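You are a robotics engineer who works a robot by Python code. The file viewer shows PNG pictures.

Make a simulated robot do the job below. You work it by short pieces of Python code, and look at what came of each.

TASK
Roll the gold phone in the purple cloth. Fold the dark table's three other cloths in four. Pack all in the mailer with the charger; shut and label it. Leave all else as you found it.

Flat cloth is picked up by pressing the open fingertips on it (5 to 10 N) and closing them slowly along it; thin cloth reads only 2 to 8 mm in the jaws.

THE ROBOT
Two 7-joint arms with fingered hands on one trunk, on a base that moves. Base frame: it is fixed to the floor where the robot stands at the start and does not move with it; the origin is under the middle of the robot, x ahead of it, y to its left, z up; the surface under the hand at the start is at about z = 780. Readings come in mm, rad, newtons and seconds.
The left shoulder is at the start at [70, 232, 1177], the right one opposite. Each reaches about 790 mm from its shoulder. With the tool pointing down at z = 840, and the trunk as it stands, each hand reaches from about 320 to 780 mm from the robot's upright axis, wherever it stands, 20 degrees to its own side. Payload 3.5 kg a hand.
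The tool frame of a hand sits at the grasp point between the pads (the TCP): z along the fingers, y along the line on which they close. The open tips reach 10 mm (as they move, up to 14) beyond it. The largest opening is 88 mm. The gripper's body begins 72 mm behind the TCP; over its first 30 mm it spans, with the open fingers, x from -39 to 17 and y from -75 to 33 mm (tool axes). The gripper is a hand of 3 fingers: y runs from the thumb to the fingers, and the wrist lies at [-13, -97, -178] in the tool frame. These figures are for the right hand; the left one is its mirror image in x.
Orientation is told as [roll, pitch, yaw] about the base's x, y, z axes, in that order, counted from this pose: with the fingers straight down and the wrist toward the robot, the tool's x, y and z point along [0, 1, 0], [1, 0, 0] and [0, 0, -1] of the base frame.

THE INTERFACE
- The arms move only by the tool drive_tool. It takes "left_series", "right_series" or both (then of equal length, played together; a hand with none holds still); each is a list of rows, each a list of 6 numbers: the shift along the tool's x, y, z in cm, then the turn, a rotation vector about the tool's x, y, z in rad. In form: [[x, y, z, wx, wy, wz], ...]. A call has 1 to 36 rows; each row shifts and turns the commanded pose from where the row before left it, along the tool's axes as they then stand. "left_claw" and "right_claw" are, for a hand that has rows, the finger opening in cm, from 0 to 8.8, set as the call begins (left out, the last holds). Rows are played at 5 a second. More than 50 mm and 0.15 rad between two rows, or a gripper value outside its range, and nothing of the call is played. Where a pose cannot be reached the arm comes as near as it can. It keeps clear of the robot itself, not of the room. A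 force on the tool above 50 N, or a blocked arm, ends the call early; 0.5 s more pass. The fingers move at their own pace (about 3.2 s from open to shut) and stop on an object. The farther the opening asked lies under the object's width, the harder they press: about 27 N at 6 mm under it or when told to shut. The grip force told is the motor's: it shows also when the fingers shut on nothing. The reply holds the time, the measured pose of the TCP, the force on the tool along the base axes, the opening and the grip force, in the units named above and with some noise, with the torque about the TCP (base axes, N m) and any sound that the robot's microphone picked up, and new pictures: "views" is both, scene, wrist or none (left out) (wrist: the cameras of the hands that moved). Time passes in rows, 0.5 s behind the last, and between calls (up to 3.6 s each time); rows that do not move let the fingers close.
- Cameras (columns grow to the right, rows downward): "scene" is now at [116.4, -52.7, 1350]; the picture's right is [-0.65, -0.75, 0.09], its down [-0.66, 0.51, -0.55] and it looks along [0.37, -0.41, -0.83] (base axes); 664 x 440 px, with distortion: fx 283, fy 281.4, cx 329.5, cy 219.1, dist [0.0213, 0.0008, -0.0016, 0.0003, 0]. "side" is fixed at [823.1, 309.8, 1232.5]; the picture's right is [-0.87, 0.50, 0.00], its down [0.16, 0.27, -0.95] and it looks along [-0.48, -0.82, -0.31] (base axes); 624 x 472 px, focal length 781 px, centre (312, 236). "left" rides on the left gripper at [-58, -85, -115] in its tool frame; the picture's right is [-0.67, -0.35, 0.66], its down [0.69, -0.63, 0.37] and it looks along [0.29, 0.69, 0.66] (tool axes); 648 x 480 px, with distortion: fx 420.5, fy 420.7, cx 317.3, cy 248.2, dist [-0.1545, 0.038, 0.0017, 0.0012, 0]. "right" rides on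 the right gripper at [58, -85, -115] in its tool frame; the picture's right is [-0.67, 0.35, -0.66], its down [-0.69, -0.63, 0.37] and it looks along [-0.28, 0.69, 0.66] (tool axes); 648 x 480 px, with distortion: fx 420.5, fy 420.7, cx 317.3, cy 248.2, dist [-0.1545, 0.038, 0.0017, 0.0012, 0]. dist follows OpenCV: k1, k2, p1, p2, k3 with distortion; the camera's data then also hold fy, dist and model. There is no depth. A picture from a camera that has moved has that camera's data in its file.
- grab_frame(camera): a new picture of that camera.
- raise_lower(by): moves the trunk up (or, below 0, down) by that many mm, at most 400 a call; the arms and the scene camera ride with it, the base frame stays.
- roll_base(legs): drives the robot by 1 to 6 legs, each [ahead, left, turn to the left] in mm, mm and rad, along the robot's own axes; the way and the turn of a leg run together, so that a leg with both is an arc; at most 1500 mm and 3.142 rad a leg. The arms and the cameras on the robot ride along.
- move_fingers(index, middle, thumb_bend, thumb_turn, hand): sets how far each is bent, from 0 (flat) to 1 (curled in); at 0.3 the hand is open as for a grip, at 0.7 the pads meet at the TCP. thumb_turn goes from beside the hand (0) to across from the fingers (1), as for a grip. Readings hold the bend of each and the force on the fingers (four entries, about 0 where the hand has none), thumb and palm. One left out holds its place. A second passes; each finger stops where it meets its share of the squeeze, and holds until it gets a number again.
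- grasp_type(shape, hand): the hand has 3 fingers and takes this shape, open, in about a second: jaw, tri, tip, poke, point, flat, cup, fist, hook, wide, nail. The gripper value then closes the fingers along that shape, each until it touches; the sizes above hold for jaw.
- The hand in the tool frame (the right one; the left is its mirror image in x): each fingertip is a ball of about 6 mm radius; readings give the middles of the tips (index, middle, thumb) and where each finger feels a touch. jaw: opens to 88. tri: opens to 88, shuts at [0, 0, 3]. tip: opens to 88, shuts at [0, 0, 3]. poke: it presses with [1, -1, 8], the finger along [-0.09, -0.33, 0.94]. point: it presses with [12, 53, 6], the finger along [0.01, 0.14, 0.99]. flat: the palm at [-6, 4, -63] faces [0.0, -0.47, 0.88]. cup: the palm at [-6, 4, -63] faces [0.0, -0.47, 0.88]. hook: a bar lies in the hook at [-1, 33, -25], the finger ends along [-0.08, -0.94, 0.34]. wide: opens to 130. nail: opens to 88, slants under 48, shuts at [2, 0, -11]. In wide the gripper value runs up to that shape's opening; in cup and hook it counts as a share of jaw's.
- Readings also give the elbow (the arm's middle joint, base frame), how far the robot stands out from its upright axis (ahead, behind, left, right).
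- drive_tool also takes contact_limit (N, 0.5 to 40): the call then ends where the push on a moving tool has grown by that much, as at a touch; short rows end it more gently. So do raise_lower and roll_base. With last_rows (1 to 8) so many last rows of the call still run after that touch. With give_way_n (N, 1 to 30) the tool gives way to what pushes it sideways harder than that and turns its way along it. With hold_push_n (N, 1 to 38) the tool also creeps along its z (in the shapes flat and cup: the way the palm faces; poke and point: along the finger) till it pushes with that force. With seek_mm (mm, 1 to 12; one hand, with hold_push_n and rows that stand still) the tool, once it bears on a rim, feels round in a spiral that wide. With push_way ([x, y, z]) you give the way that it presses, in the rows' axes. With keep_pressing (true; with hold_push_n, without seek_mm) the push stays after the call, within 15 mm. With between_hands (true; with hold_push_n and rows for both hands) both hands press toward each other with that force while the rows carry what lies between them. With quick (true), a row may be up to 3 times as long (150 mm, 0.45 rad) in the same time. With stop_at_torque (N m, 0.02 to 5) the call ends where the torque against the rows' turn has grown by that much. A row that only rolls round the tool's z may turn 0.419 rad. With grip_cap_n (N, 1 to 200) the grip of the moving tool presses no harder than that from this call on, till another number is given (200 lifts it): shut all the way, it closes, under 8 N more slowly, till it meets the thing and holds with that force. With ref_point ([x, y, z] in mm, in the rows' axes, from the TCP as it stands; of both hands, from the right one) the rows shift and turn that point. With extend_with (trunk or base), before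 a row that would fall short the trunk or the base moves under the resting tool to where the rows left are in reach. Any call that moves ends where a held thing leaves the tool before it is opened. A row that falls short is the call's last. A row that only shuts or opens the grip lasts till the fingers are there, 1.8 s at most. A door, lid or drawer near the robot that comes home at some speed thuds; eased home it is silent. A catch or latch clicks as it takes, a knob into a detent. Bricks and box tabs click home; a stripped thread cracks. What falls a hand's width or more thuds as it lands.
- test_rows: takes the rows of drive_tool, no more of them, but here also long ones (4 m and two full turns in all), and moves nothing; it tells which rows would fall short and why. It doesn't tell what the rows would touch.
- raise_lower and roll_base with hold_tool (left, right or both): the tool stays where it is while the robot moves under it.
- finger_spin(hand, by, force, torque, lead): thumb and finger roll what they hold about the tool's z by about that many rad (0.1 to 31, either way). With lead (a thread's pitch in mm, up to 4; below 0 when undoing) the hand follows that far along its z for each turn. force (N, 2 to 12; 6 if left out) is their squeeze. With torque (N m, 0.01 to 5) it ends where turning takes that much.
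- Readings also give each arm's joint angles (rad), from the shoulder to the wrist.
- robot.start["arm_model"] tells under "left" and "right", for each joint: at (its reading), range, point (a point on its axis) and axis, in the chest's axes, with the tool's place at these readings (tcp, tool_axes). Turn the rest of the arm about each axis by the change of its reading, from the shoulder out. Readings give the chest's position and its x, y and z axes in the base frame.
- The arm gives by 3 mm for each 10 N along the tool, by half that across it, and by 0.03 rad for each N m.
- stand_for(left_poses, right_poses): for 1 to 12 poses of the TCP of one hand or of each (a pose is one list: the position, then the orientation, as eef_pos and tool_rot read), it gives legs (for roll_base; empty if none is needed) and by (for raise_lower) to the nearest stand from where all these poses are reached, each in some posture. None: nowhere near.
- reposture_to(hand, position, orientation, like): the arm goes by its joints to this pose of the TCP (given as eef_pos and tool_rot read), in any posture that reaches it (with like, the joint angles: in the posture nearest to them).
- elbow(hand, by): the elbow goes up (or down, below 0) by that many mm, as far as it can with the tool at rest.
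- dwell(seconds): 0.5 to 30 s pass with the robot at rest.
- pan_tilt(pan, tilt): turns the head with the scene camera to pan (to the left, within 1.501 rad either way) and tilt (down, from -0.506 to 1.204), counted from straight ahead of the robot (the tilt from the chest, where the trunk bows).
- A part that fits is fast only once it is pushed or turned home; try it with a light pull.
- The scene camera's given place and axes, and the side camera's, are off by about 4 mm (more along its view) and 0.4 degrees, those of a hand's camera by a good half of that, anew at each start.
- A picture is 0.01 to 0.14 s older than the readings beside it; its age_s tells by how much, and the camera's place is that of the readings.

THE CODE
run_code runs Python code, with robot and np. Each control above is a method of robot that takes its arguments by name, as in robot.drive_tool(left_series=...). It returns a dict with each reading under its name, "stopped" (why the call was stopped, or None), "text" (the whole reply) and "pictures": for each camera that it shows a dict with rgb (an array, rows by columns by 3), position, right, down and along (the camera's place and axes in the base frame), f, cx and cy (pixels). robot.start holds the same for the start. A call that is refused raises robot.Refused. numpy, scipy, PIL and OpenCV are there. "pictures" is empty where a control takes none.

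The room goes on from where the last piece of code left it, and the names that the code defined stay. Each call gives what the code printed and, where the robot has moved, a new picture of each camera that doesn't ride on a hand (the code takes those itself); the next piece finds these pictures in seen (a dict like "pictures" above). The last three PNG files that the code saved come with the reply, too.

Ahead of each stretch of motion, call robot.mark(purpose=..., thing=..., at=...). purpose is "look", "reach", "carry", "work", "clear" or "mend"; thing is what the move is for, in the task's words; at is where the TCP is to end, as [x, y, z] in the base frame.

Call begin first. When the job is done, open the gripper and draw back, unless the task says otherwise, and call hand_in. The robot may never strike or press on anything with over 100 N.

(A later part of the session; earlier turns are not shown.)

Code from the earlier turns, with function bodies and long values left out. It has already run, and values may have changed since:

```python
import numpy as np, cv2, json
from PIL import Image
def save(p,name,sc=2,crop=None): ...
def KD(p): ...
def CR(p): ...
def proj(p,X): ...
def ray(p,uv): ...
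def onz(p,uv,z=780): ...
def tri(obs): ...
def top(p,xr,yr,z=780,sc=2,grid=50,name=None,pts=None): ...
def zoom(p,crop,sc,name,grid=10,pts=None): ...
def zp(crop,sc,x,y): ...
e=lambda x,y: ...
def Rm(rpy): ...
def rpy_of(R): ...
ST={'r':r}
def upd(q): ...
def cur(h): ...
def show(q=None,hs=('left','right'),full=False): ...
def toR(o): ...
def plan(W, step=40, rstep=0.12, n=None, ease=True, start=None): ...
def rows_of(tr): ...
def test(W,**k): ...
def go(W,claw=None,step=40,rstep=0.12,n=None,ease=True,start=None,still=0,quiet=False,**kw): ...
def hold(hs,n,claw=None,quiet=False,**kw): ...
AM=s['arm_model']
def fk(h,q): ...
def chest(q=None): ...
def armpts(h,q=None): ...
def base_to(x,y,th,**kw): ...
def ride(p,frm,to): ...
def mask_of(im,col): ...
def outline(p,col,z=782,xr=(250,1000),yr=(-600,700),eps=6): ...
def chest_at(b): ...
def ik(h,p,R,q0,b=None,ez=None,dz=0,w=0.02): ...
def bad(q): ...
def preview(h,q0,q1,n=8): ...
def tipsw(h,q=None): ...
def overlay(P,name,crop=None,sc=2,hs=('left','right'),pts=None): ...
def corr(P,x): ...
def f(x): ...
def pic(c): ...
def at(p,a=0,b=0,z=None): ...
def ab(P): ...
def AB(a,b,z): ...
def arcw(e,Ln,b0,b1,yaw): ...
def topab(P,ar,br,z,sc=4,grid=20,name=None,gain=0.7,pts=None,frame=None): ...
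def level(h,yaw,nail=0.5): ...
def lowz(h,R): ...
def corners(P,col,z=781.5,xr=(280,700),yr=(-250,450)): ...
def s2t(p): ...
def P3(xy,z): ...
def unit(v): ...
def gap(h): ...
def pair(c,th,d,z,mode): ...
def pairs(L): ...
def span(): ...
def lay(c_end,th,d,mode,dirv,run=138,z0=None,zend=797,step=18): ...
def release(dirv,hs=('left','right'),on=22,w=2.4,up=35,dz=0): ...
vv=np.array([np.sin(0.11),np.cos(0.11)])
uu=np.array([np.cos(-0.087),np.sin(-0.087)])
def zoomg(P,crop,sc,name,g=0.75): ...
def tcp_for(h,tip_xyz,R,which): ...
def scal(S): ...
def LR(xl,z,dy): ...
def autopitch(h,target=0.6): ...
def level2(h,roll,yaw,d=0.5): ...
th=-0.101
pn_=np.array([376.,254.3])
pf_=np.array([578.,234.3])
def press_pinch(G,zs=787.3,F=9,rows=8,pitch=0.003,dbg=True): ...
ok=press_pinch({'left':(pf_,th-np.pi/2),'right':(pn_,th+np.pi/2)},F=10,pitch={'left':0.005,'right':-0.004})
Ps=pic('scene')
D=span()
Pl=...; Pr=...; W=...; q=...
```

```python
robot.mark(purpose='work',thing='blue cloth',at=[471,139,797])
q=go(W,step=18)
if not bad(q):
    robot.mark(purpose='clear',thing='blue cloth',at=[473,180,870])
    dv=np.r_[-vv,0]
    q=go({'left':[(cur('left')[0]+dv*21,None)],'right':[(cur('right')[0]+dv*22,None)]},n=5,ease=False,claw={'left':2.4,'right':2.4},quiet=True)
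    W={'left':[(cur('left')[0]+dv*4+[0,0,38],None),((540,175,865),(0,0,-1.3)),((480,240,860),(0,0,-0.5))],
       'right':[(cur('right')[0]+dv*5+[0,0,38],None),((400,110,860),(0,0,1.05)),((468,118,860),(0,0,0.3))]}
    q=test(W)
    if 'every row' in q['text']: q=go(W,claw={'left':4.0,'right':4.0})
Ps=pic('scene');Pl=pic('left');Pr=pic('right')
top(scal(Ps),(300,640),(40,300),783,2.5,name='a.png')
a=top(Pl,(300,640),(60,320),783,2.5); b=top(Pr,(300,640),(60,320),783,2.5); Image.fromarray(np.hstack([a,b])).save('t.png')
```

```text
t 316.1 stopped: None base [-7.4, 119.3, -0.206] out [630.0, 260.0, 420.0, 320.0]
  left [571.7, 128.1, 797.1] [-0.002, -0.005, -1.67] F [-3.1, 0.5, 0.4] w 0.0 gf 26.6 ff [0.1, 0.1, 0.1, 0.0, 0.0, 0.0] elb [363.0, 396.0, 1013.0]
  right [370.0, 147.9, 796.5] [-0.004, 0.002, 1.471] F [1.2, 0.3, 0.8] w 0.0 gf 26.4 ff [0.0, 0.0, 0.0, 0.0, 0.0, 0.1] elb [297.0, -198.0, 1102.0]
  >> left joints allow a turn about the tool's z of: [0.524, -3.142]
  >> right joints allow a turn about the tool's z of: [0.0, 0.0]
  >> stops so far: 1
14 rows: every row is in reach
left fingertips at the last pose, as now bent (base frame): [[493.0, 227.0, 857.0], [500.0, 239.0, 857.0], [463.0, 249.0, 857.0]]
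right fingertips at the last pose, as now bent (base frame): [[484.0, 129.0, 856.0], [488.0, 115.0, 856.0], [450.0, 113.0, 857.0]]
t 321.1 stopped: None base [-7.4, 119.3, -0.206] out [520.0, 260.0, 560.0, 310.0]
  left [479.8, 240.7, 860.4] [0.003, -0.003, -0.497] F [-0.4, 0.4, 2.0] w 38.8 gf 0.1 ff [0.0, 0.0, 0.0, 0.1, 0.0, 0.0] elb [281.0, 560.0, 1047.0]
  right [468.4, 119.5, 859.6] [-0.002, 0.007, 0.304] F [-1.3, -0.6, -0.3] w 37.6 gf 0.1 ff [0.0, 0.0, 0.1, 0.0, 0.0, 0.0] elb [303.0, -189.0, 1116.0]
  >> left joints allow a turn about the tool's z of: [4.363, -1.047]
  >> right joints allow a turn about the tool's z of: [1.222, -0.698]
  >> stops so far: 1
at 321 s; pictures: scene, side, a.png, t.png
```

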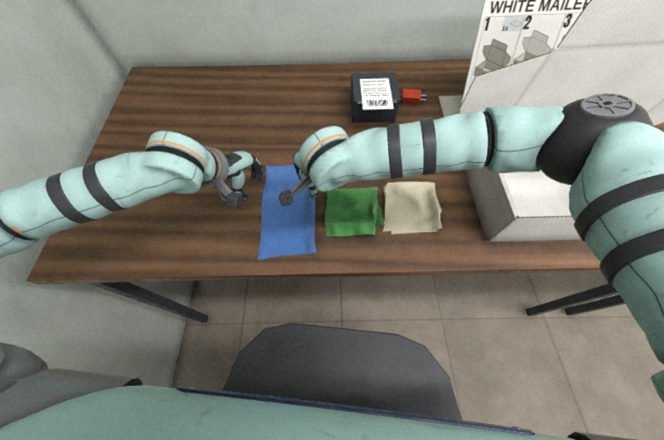

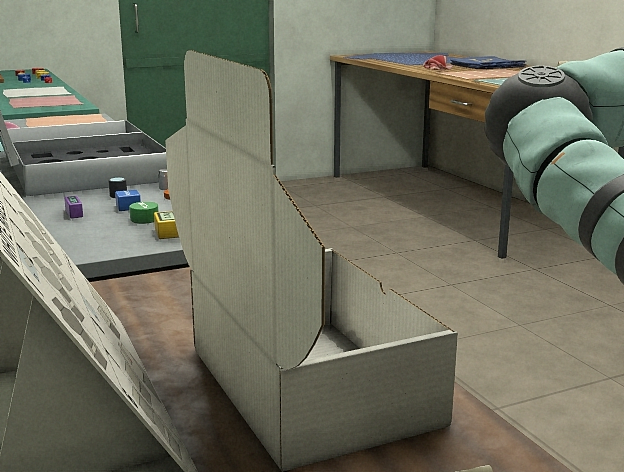

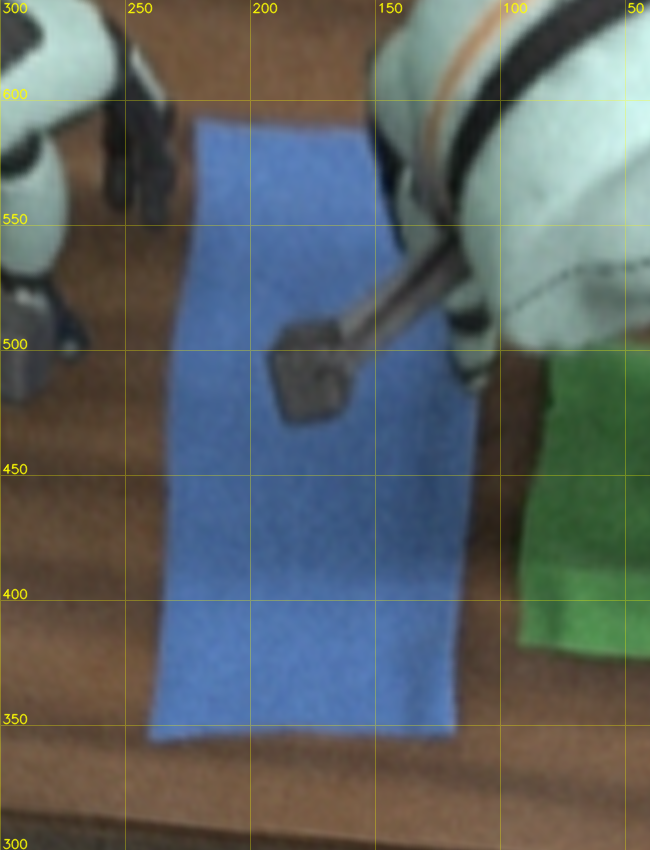

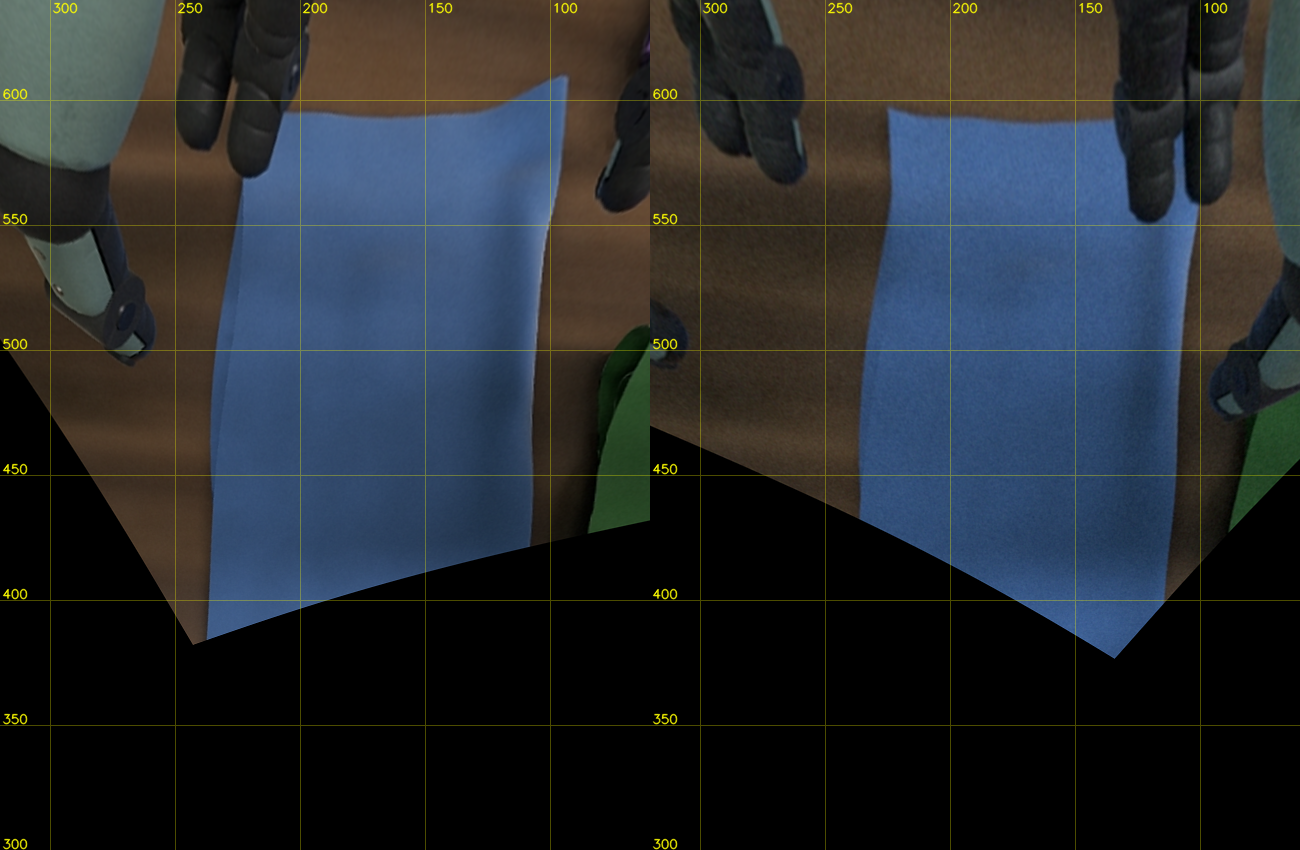

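```python
robot.mark(purpose='reach',thing='blue cloth',at=[470,171,790])
c=(469.5,170.5); th=-0.055
Pp=pair(c,th,90,803,0.35); W={h:[Pp[h]] for h in Pp}; q=test(W)
q=go(W,step=30)
if not bad(q):
    robot.mark(purpose='work',thing='blue cloth',at=[470,171,790])
    ok=press_pinch({h:(Pp[h][0][:2],Pp[h][1][2]) for h in Pp},zs=788.3,pitch=0.003)
    print(ok)
Ps=pic('scene');Pl=pic('left');Pr=pic('right')
top(scal(Ps),(300,640),(40,300),783,2.5,name='a.png'); save(Pl,'l.png',1.3); save(Pr,'r.png',1.3)
```

```text
2 rows: every row is in reach
left fingertips at the last pose, as now bent (base frame): [[494.0, 200.0, 800.0], [499.0, 213.0, 800.0], [447.0, 226.0, 800.0]]
right fingertips at the last pose, as now bent (base frame): [[491.0, 137.0, 799.0], [495.0, 124.0, 799.0], [442.0, 117.0, 800.0]]
t 322.8 stopped: None base [-7.4, 119.3, -0.206] out [520.0, 260.0, 530.0, 310.0]
  left [471.7, 216.0, 803.0] [-0.002, 0.002, -0.412] F [0.1, 0.2, 1.9] w 38.8 gf 0.0 ff [0.1, 0.1, 0.1, 0.0, 0.0, 0.0] elb [275.0, 531.0, 997.0]
  right [467.6, 125.2, 803.5] [0.003, -0.003, 0.295] F [-0.5, -1.1, 1.9] w 37.6 gf 0.1 ff [0.0, 0.0, 0.0, 0.1, 0.1, 0.0] elb [296.0, -175.0, 1080.0]
  >> left joints allow a turn about the tool's z of: [4.189, -0.524]
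  >> right joints allow a turn about the tool's z of: [0.524, -0.698]
  >> stops so far: 1
t 324.7 stopped: None base [-7.4, 119.3, -0.206] out [520.0, 260.0, 530.0, 310.0]
  left [471.7, 215.1, 791.0] [0.005, 0.003, -0.403] F [0.7, -0.9, 8.8] w 39.4 gf 0.2 ff [0.1, 0.0, 0.0, 0.0, 0.0, 0.1] elb [273.0, 527.0, 990.0]
     tips [[-4.9, 25.6, 2.9], [8.7, 26.1, 4.0], [0.1, -27.1, 2.5]] q [0.565, 0.937, -0.834, 2.065, 0.803, -1.37, 1.342]
  right [466.8, 125.3, 790.3] [0.002, -0.005, 0.297] F [-0.2, 0.1, 8.4] w 39.2 gf 0.0 ff [0.1, 0.0, 0.0, 0.0, 0.0, 0.0] elb [293.0, -173.0, 1070.0]
     tips [[4.3, 26.5, 3.9], [-10.1, 26.6, 3.0], [0.3, -26.4, 1.3]] q [1.393, 0.305, -1.592, 1.531, 0.911, -1.178, 1.698]
  >> left joints allow a turn about the tool's z of: [4.189, -0.524]
  >> right joints allow a turn about the tool's z of: [0.524, -0.698]
  >> stops so far: 1
t 328.7 stopped: None base [-7.4, 119.3, -0.206] out [500.0, 260.0, 530.0, 310.0]
  left [471.5, 214.4, 792.0] [0.003, 0.002, -0.403] F [-0.4, -2.5, 8.7] w 0.0 gf 27.1 ff [0.1, 0.0, 0.1, 0.1, 0.1, 0.0] elb [274.0, 526.0, 990.0]
     tips [[-5.7, 3.1, 3.9], [8.4, 2.9, 4.3], [-1.7, -9.2, 3.8]] q [0.567, 0.935, -0.833, 2.065, 0.805, -1.372, 1.342]
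  right [465.9, 127.4, 791.0] [0.002, 0.002, 0.292] F [0.1, 4.3, 9.7] w 0.0 gf 27.5 ff [0.1, 0.0, 0.1, 0.0, 0.0, 0.1] elb [293.0, -170.0, 1070.0]
     tips [[5.9, 3.3, 4.1], [-10.4, 3.3, 3.5], [-0.2, -7.5, 3.0]] q [1.395, 0.298, -1.587, 1.524, 0.927, -1.187, 1.696]
  >> left joints allow a turn about the tool's z of: [4.189, -0.524]
  >> right joints allow a turn about the tool's z of: [0.524, -0.698]
  >> stops so far: 1
gaps {'left': 12.2, 'right': 10.8}
True
at 329 s; pictures: scene, side, a.png, l.png, r.png
```

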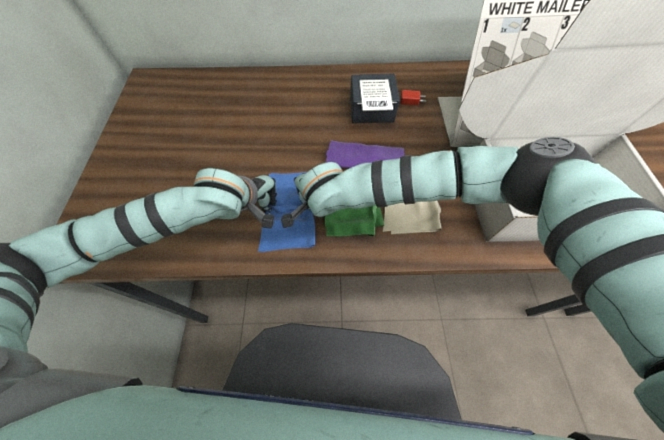

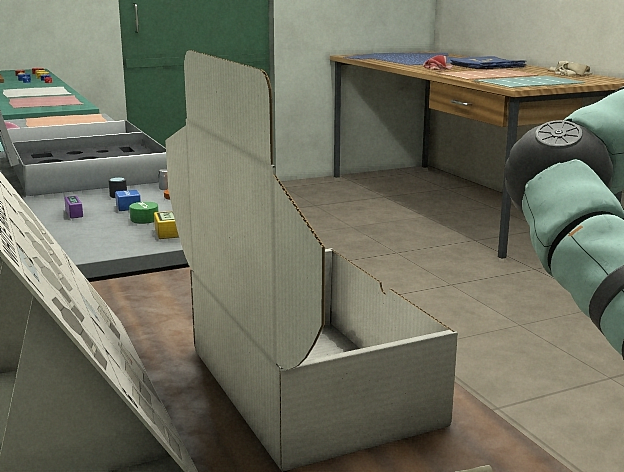

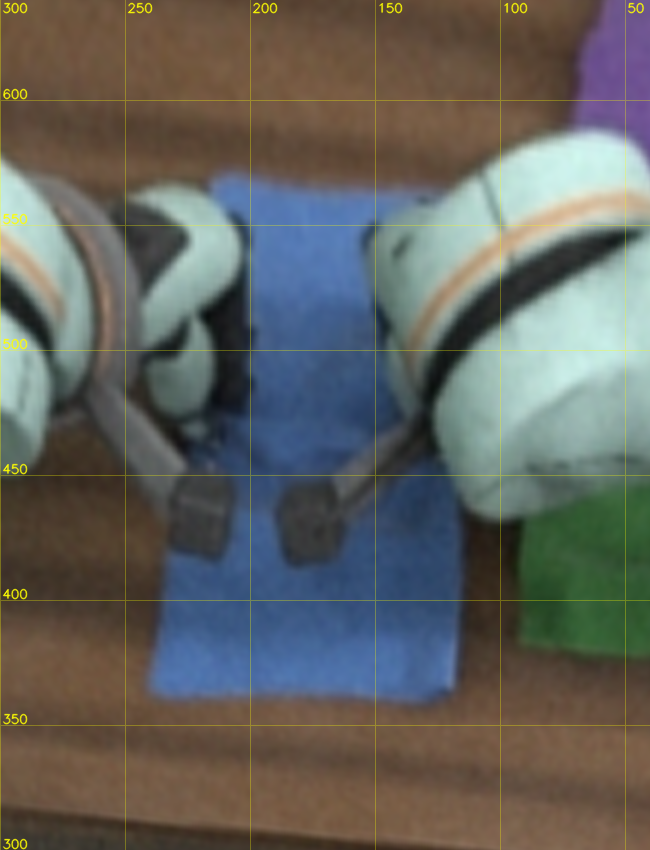

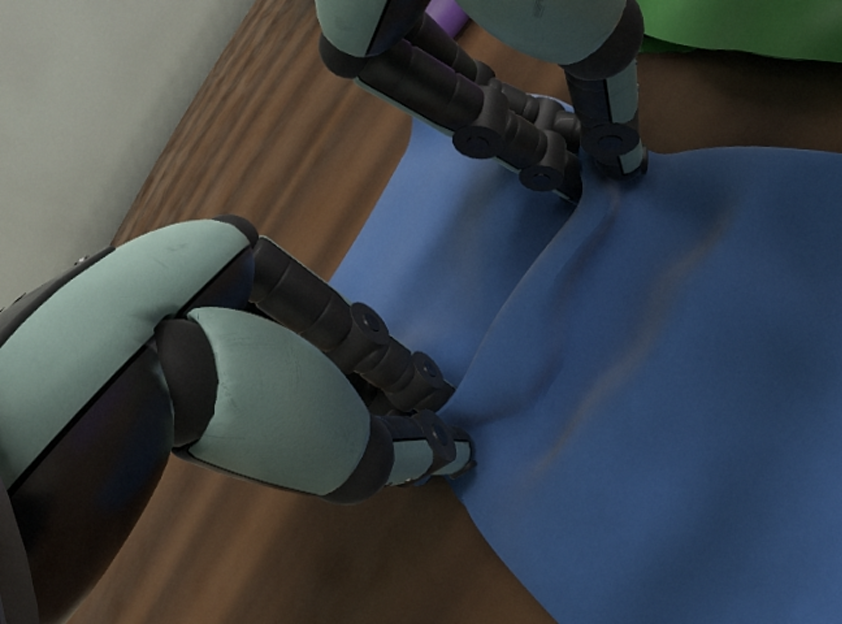

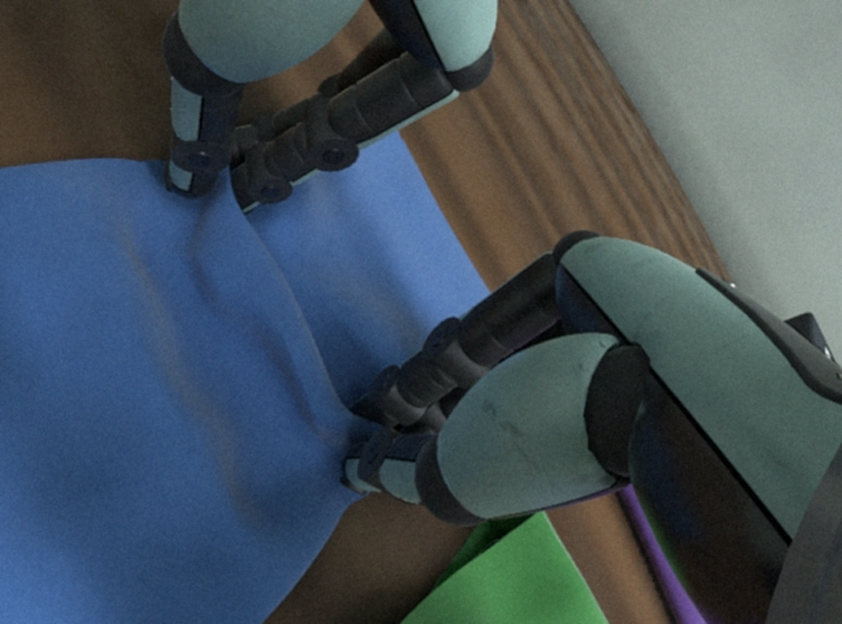

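```python
robot.mark(purpose='work',thing='blue cloth',at=[360,182,912])
D=span(); print(D)
PK3=np.array([500.,172.]); st=PK3-uu[:2]*138
W=pairs([((466,171),-0.06,D,850,0.35),((450,173),-0.065,D+1,908,0.35),((400,179),-0.08,D+1,922,0.35),(st,-0.087,D+1,912,0.35)]); q=test(W)
if 'every row' in q['text']:
    q=go(W,step=20)
print(gap('left'),gap('right'),span())
Ps=pic('scene');Pl=pic('left');Pr=pic('right')
save(Pl,'l.png',1.3); save(Pr,'r.png',1.3)
```

```text
87.180043587968
7 rows: left hand would fall short: row 6, 7 (row 6: joint 4 at its end (1 is at the shoulder); short by 22.0 mm and 0.0 rad; another posture of the arm reaches the last pose; with extend_with the robot looks for a place from which the rows are in reach)
left fingertips at the last pose, as now bent (base frame): [[367.0, 221.0, 904.0], [374.0, 235.0, 904.0], [359.0, 231.0, 905.0]]
right fingertips at the last pose, as now bent (base frame): [[361.0, 145.0, 904.0], [365.0, 129.0, 904.0], [351.0, 136.0, 905.0]]
12.2 10.8 87.180043587968
at 330 s; pictures: scene, side, l.png, r.png
```

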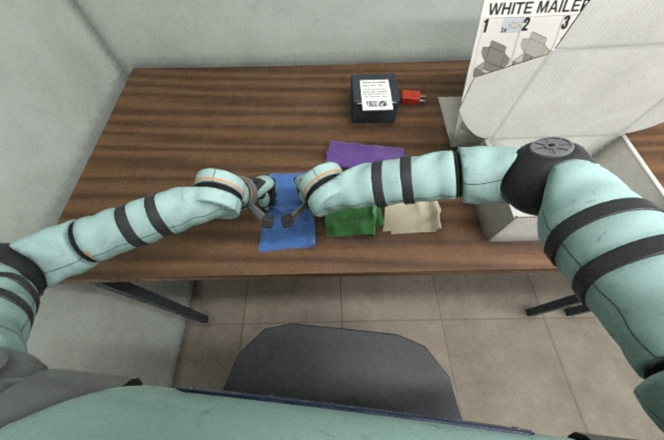

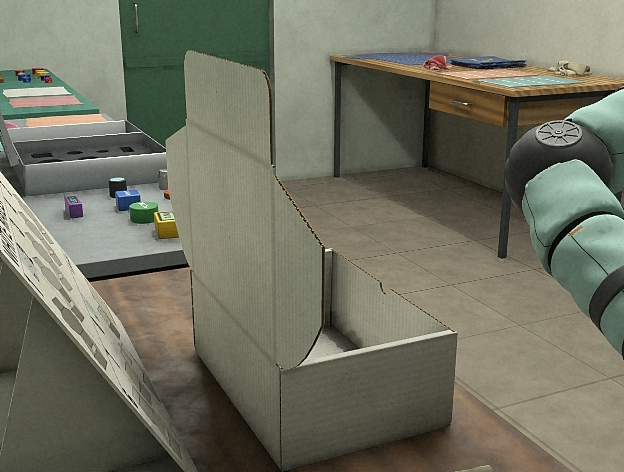

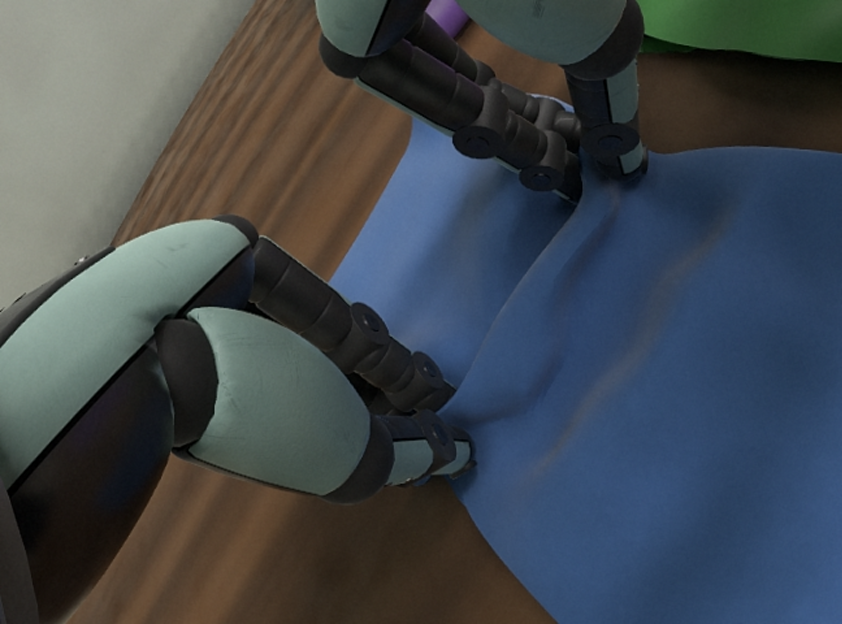

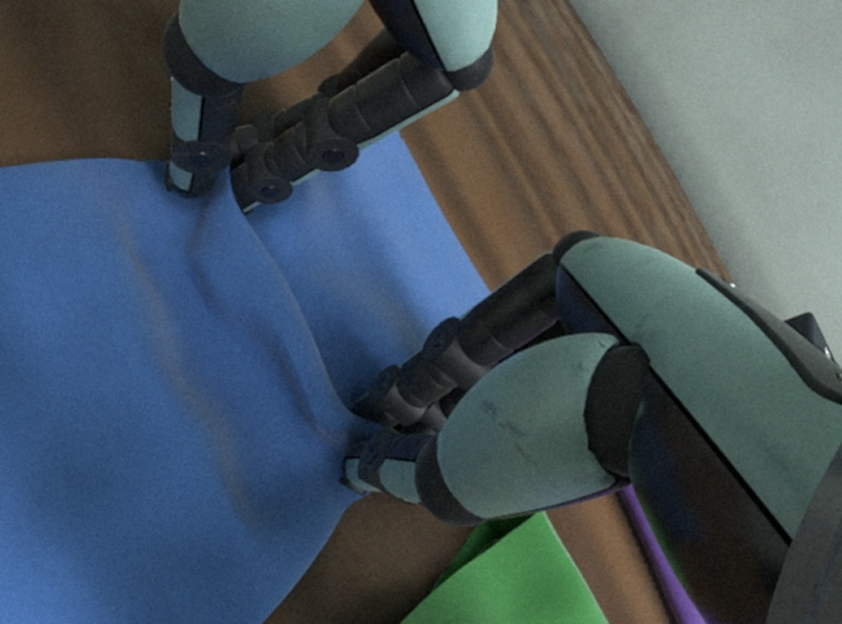

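```python
PK3=np.array([565.,164.]); st=PK3-uu[:2]*138
robot.mark(purpose='work',thing='blue cloth',at=[float(st[0]),float(st[1]),912])
W=pairs([((466,171),-0.06,D,850,0.35),((452,173),-0.07,D+1,908,0.35),(st,-0.087,D+1,915,0.35)]); q=test(W)
if 'every row' in q['text']:
    q=go(W,step=20)
print(gap('left'),gap('right'),span())
Ps=pic('scene');Pl=pic('left');Pr=pic('right')
save(Pl,'l.png',1.3); save(Pr,'r.png',1.3)
W=lay(PK3,-0.087,D+1,0.35,uu[:2],zend=799); test(W)
```

```text
5 rows: every row is in reach
left fingertips at the last pose, as now bent (base frame): [[433.0, 213.0, 907.0], [438.0, 227.0, 907.0], [424.0, 223.0, 908.0]]
right fingertips at the last pose, as now bent (base frame): [[427.0, 137.0, 907.0], [430.0, 121.0, 907.0], [417.0, 128.0, 908.0]]
t 332.3 stopped: None base [-7.4, 119.3, -0.206] out [460.0, 260.0, 550.0, 310.0]
  left [431.8, 219.6, 911.5] [-0.005, 0.0, -0.435] F [-0.9, -2.8, 1.6] w 0.0 gf 26.9 ff [0.1, 0.1, 0.0, 0.1, 0.1, 0.1] elb [294.0, 552.0, 1053.0]
  right [424.6, 130.9, 911.1] [0.0, -0.005, 0.269] F [-1.3, 3.7, 1.2] w 0.0 gf 26.8 ff [0.1, 0.0, 0.0, 0.0, 0.0, 0.0] elb [307.0, -188.0, 1148.0]
  >> left joints allow a turn about the tool's z of: [4.014, -0.524]
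  >> right joints allow a turn about the tool's z of: [0.524, -2.967]
  >> stops so far: 1
10.9 11.1 88.991741189843
6 rows: every row is in reach
left fingertips at the last pose, as now bent (base frame): [[570.0, 202.0, 795.0], [575.0, 216.0, 795.0], [562.0, 211.0, 796.0]]
right fingertips at the last pose, as now bent (base frame): [[562.0, 125.0, 794.0], [567.0, 109.0, 794.0], [553.0, 115.0, 795.0]]
at 334 s; pictures: scene, side, l.png, r.png
```

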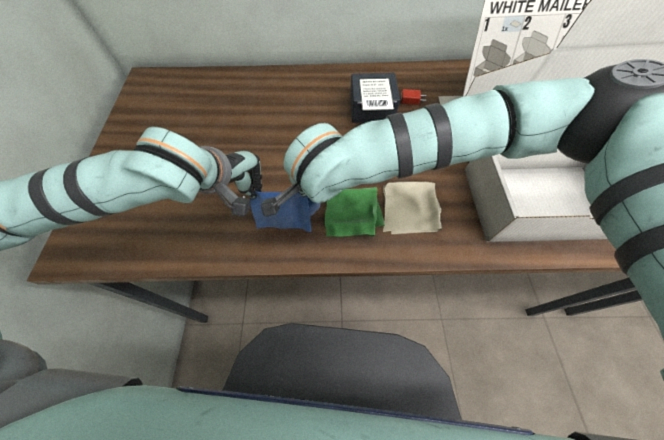

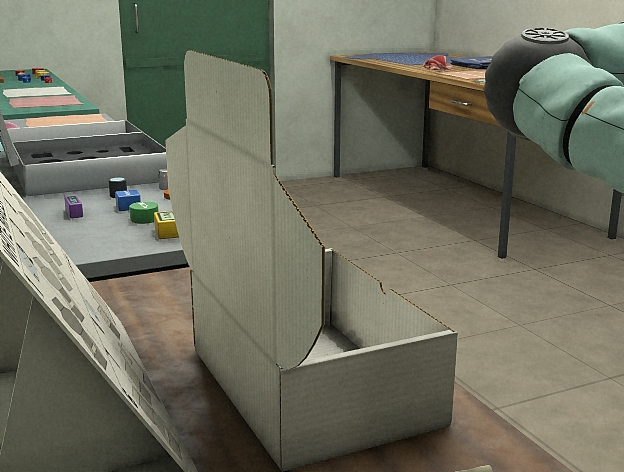

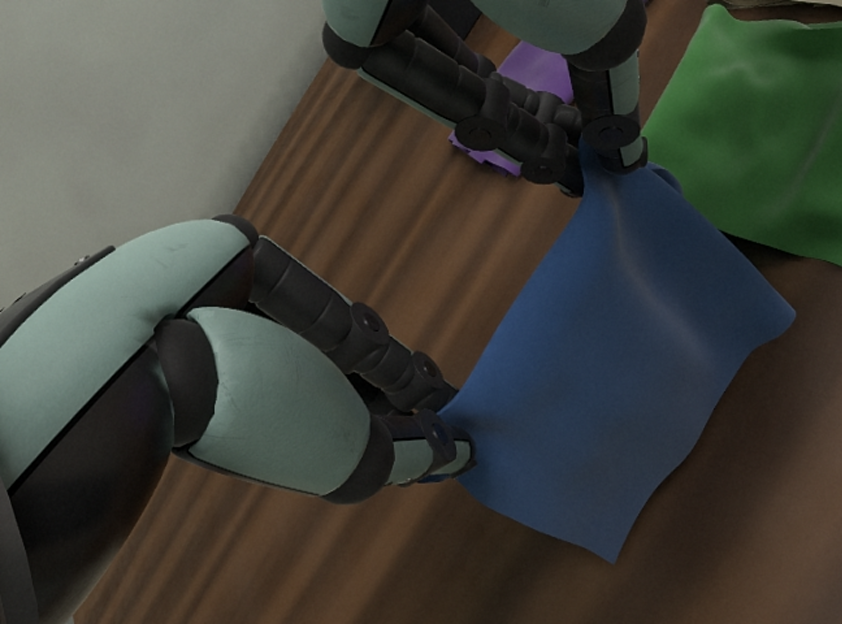

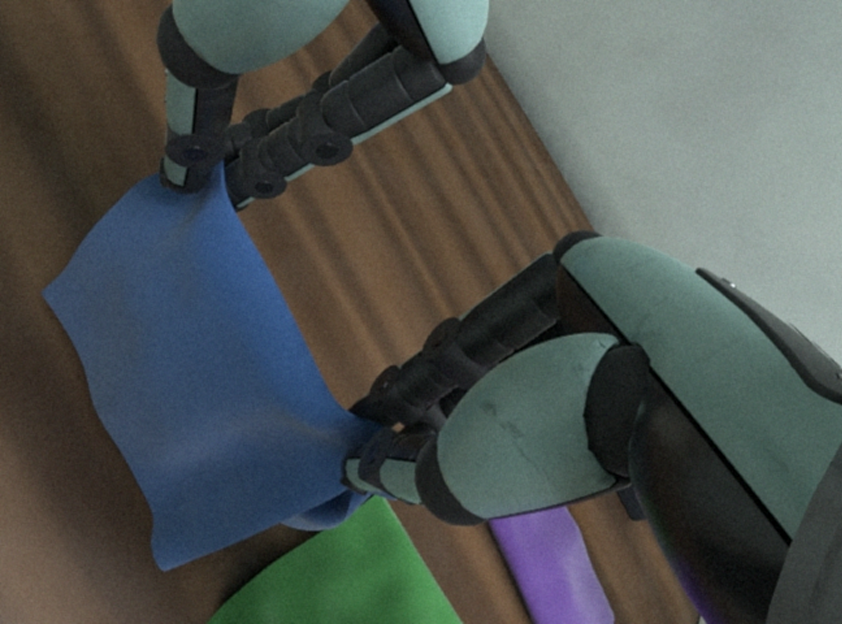

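```python
robot.mark(purpose='work',thing='blue cloth',at=[565,164,799])
W=lay(PK3,-0.087,88,0.35,uu[:2],zend=799)
q=go(W,step=18)
if not bad(q):
    robot.mark(purpose='clear',thing='blue cloth',at=[591,162,835])
    q=release(uu[:2],on=20,w=2.4,dz=1)
Ps=pic('scene');Pl=pic('left');Pr=pic('right')
top(scal(Ps),(330,680),(-220,300),785,2.4,name='t.png'); save(Pl,'l.png',1.3); save(Pr,'r.png',1.3)
```

```text
t 336.4 stopped: None base [-7.4, 119.3, -0.206] out [600.0, 260.0, 500.0, 300.0]
  left [568.5, 208.3, 799.7] [0.004, -0.002, -0.433] F [-0.8, -2.1, 1.5] w 0.0 gf 26.6 ff [0.1, 0.0, 0.0, 0.0, 0.0, 0.0] elb [313.0, 492.0, 999.0]
  right [560.6, 119.6, 799.3] [-0.002, 0.005, 0.262] F [-2.5, 4.6, 2.7] w 0.0 gf 26.6 ff [0.0, 0.0, 0.0, 0.0, 0.0, 0.0] elb [300.0, -130.0, 1077.0]
  >> left joints allow a turn about the tool's z of: [2.094, -0.524]
  >> right joints allow a turn about the tool's z of: [0.524, -0.349]
  >> stops so far: 1
t 339.0 stopped: None base [-7.4, 119.3, -0.206] out [640.0, 260.0, 500.0, 300.0]
  left [595.5, 207.3, 834.6] [0.005, -0.002, -0.435] F [-0.4, 0.4, -0.2] w 23.8 gf 0.2 ff [0.1, 0.1, 0.1, 0.1, 0.0, 0.1] elb [331.0, 484.0, 1018.0]
  right [587.2, 115.5, 834.1] [-0.005, 0.005, 0.26] F [0.1, -0.9, -0.5] w 27.2 gf 0.0 ff [0.0, 0.0, 0.0, 0.0, 0.0, 0.0] elb [305.0, -124.0, 1094.0]
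  >> left joints allow a turn about the tool's z of: [1.92, -0.524]
  >> right joints allow a turn about the tool's z of: [0.524, -0.873]
  >> stops so far: 1
at 339 s; pictures: scene, side, t.png, l.png, r.png
```

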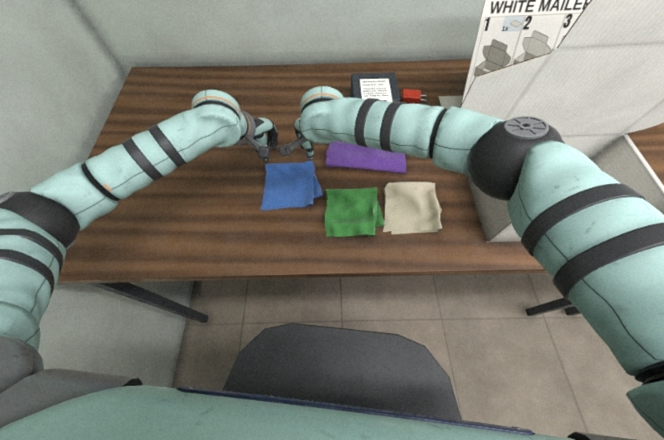

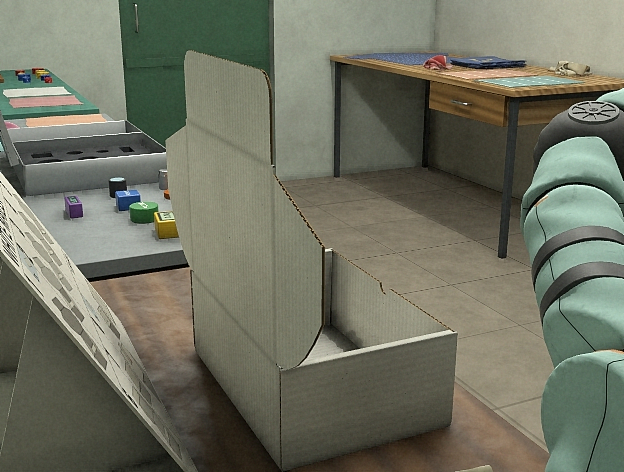

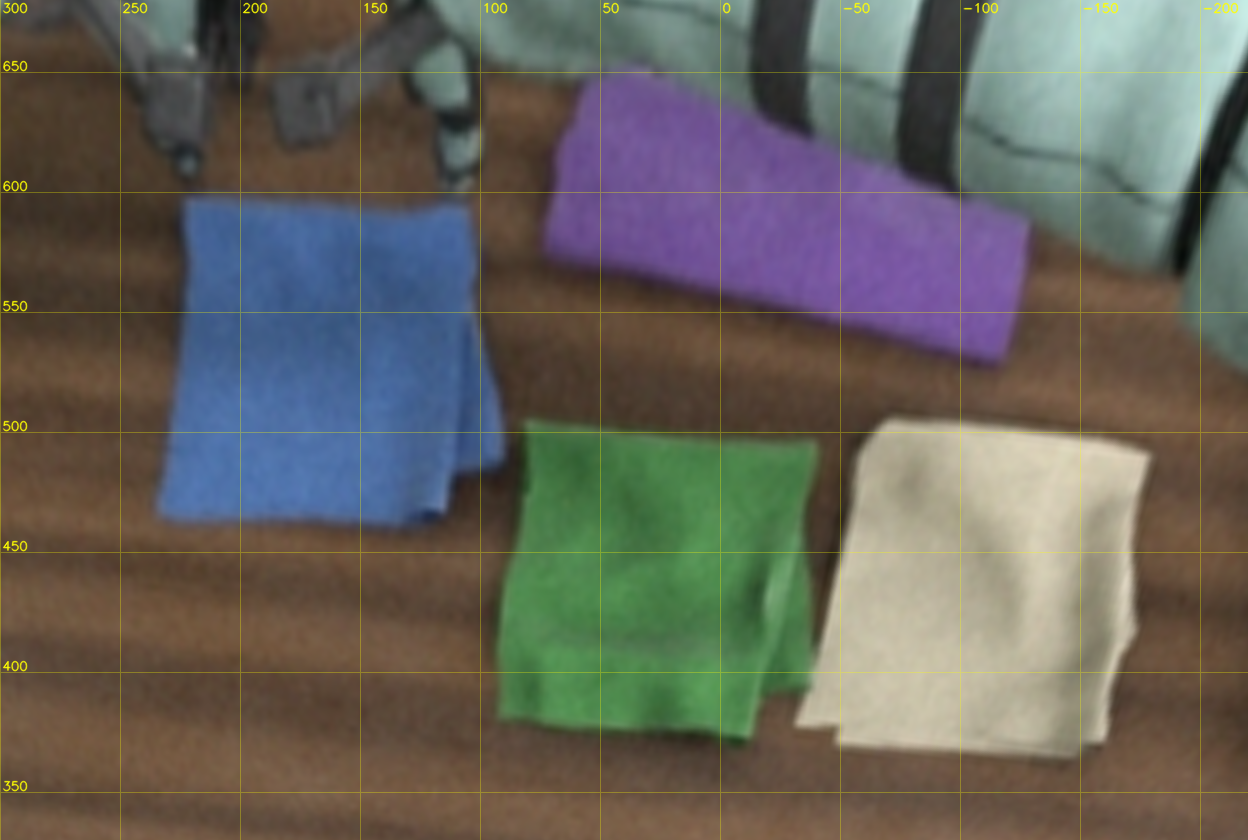

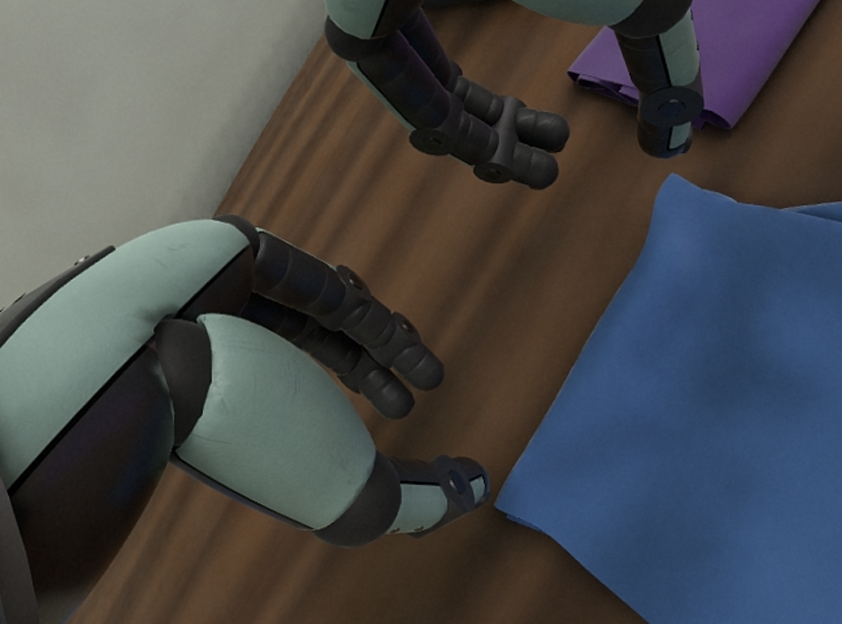

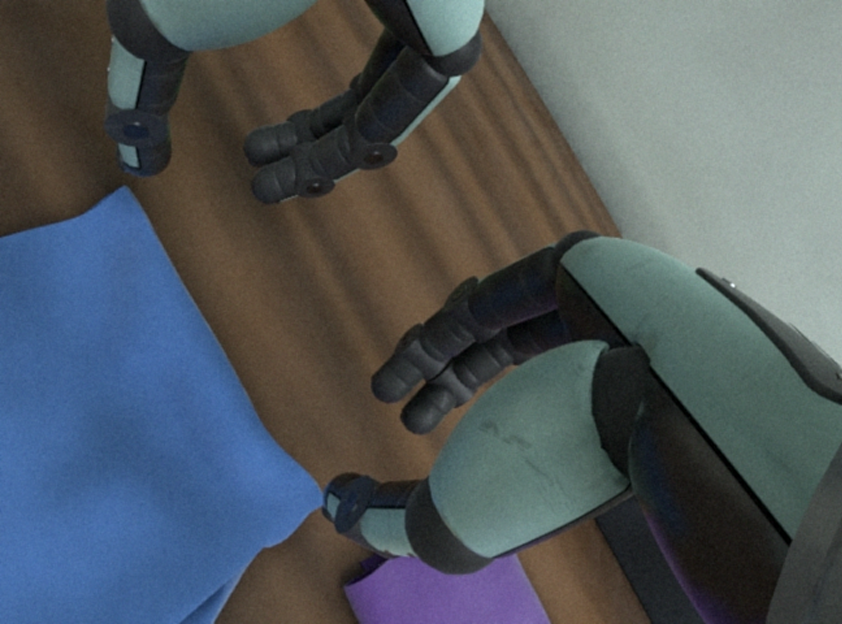

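```python
BC=np.array([411.,-406.5]); BTH=-0.09; ub=np.array([np.cos(BTH),np.sin(BTH)]); vb=np.array([-ub[1],ub[0]])
def BX(a,b,z=None):
    p=BC+a*ub+b*vb
    return p if z is None else P3(p,z)
def bxy(p): d=np.array(p,float)[:2]-BC; return np.array([d@ub,d@vb]).round(1)
print(np.array(AM['left']['range']).round(2).tolist())
poses=[('beige',(500,-115),-0.09,90,790),('beigeup',(420,-110),-0.09,102,930),('high',BX(-40,200),BTH,102,1025),('high2',BX(-55,0),BTH,102,1025),('start',BX(-76,0),BTH,102,905),('end',BX(46,0),BTH,102,799)]
for b in [(-60,-260,-0.09),(-90,-250,-0.09),(-60,-230,-0.2)]:
    print(b)
    q0={h:ST['r'][h+'_joint angles'] for h in ('left','right')}
    for nm,c,th,d,z in poses:
        Pp=pair(c,th,d,z,0.35); s=nm.ljust(8)
        for h in Pp:
            r=ik(h,Pp[h][0],Pp[h][1],q0[h],b=b); s+=f" | {h[0]} err {r['err']} mg {r['mg']} j{r['j']} elb {r['elb']} q4 {r['q'][3]} q6 {r['q'][5]}"
        print(s)
```

```text
[[-1.15, 2.97], [-0.4, 2.57], [-2.57, 2.57], [0.03, 2.51], [-2.86, 2.86], [-2.86, 2.86], [-3.0, 3.0]]
(-60, -260, -0.09)
beige    | l err 0.0 mg 0.86 j4 elb [ 207.  169. 1008.] q4 1.66 q6 -1.03 | r err 0.0 mg 0.43 j2 elb [ 265. -428. 1066.] q4 0.93 q6 -1.04
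beigeup  | l err 0.0 mg 0.33 j4 elb [ 180.  230. 1097.] q4 2.18 q6 -1.32 | r err 0.0 mg 0.69 j2 elb [ 291. -476. 1171.] q4 1.59 q6 -1.45
high     | l err 0.0 mg 0.22 j4 elb [ 256.  176. 1147.] q4 2.3 q6 -1.7 | r err 0.0 mg 0.51 j4 elb [ 266. -570. 1270.] q4 2.0 q6 -1.43
high2    | l err 0.0 mg 0.52 j4 elb [ 335.  -19. 1165.] q4 2.0 q6 -1.94 | r err 0.0 mg 0.14 j4 elb [ 139. -746. 1248.] q4 2.37 q6 -1.26
start    | l err 0.0 mg 0.5 j4 elb [275. -27. 984.] q4 2.01 q6 -2.15 | r err 0.0 mg 0.11 j4 elb [ 154. -749. 1165.] q4 2.4 q6 -1.26
end      | l err 0.0 mg 0.64 j2 elb [265. -43. 972.] q4 1.4 q6 -1.44 | r err 0.0 mg 0.75 j4 elb [ 197. -703. 1094.] q4 1.76 q6 -0.9
(-90, -250, -0.09)
beige    | l err 0.0 mg 1.0 j4 elb [ 196.  156. 1007.] q4 1.51 q6 -1.02 | r err 0.0 mg 0.38 j2 elb [ 232. -403. 1067.] q4 0.74 q6 -0.94
beigeup  | l err 0.0 mg 0.45 j4 elb [ 171.  223. 1084.] q4 2.07 q6 -1.35 | r err 0.0 mg 0.7 j2 elb [ 262. -472. 1165.] q4 1.5 q6 -1.39
high     | l err 0.0 mg 0.34 j4 elb [ 238.  170. 1138.] q4 2.17 q6 -1.7 | r err 0.0 mg 0.6 j4 elb [ 238. -568. 1257.] q4 1.91 q6 -1.4
high2    | l err 0.0 mg 0.64 j4 elb [ 304.  -17. 1147.] q4 1.87 q6 -1.93 | r err 0.0 mg 0.26 j4 elb [ 115. -734. 1243.] q4 2.26 q6 -1.22
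start    | l err 0.0 mg 0.62 j4 elb [251. -23. 993.] q4 1.89 q6 -2.03 | r err 0.0 mg 0.22 j4 elb [ 127. -737. 1169.] q4 2.29 q6 -1.17
end      | l err 0.0 mg 0.59 j2 elb [244. -54. 987.] q4 1.23 q6 -1.33 | r err 0.0 mg 0.89 j4 elb [ 178. -683. 1098.] q4 1.62 q6 -0.81
(-60, -230, -0.2)
beige    | l err 0.0 mg 0.75 j4 elb [ 231.  193. 1013.] q4 1.76 q6 -1.06 | r err 0.0 mg 0.36 j2 elb [ 241. -412. 1066.] q4 0.87 q6 -0.97
beigeup  | l err 0.0 mg 0.23 j4 elb [ 211.  249. 1114.] q4 2.28 q6 -1.31 | r err 0.0 mg 0.65 j2 elb [ 266. -473. 1165.] q4 1.57 q6 -1.41
high     | l err 0.0 mg 0.14 j4 elb [ 291.  183. 1158.] q4 2.37 q6 -1.75 | r err 0.0 mg 0.55 j4 elb [ 236. -568. 1259.] q4 1.96 q6 -1.39
high2    | l err 0.0 mg 0.51 j4 elb [ 360.  -24. 1176.] q4 2.0 q6 -1.97 | r err 0.0 mg 0.24 j4 elb [ 104. -727. 1241.] q4 2.27 q6 -1.2
start    | l err 0.0 mg 0.5 j4 elb [295. -31. 978.] q4 2.01 q6 -2.24 | r err 0.0 mg 0.21 j4 elb [ 113. -732. 1164.] q4 2.31 q6 -1.15
end      | l err 0.0 mg 0.68 j2 elb [286. -35. 968.] q4 1.44 q6 -1.5 | r err 0.0 mg 0.88 j4 elb [ 170. -677. 1095.] q4 1.64 q6 -0.8
at 339 s; pictures: none, as the robot has not moved
```

```python
print(onz(Ps,[(527,313),(572,312),(208,320)],15).round())
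robot.mark(purpose='reach',thing='green cloth',at=[499,21,790])
W=pairs([((575,140),-0.085,90,848,0.35),((505,32),-0.082,90,842,0.35),((499,21),-0.08,90,818,0.35)]); q=test(W)
if 'every row' in q['text']:
    q=go(W,claw={'left':4.0,'right':4.0},step=30)
Ps=pic('scene');Pl=pic('left');Pr=pic('right')
a=top(Pl,(400,580),(-80,120),790,3); b=top(Pr,(400,580),(-80,120),790,3); Image.fromarray(np.hstack([a,b])).save('t.png'); save(Pl,'l.png',1.3); save(Pr,'r.png',1.3)
print(tipsw('left').round(),tipsw('right').round())
```

```text
[[ 252. -777.   15.]
 [ 236. -970.   15.]
 [ 380.  636.   15.]]
6 rows: every row is in reach
left fingertips at the last pose, as now bent (base frame): [[516.0, 53.0, 815.0], [522.0, 66.0, 815.0], [485.0, 73.0, 816.0]]
right fingertips at the last pose, as now bent (base frame): [[510.0, -14.0, 815.0], [514.0, -27.0, 815.0], [476.0, -28.0, 816.0]]
t 341.5 stopped: None base [-7.4, 119.3, -0.206] out [580.0, 260.0, 400.0, 410.0]
  left [502.1, 64.6, 818.6] [0.002, 0.003, -0.438] F [0.4, 0.7, 3.1] w 39.2 gf 0.0 ff [0.0, 0.0, 0.0, 0.1, 0.0, 0.0] elb [340.0, 393.0, 977.0]
  right [494.8, -23.9, 818.3] [0.004, -0.003, 0.269] F [-2.0, -0.8, 0.4] w 40.4 gf 0.1 ff [0.0, 0.1, 0.1, 0.1, 0.1, 0.1] elb [256.0, -288.0, 1101.0]
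  >> left joints allow a turn about the tool's z of: [2.618, -0.524]
  >> right joints allow a turn about the tool's z of: [0.524, -0.349]
  >> stops so far: 1
[[523.  49. 816.]
 [529.  62. 815.]
 [478.  76. 816.]] [[519. -11. 815.]
 [522. -26. 815.]
 [469. -31. 817.]]
at 342 s; pictures: scene, side, t.png, l.png, r.png
```

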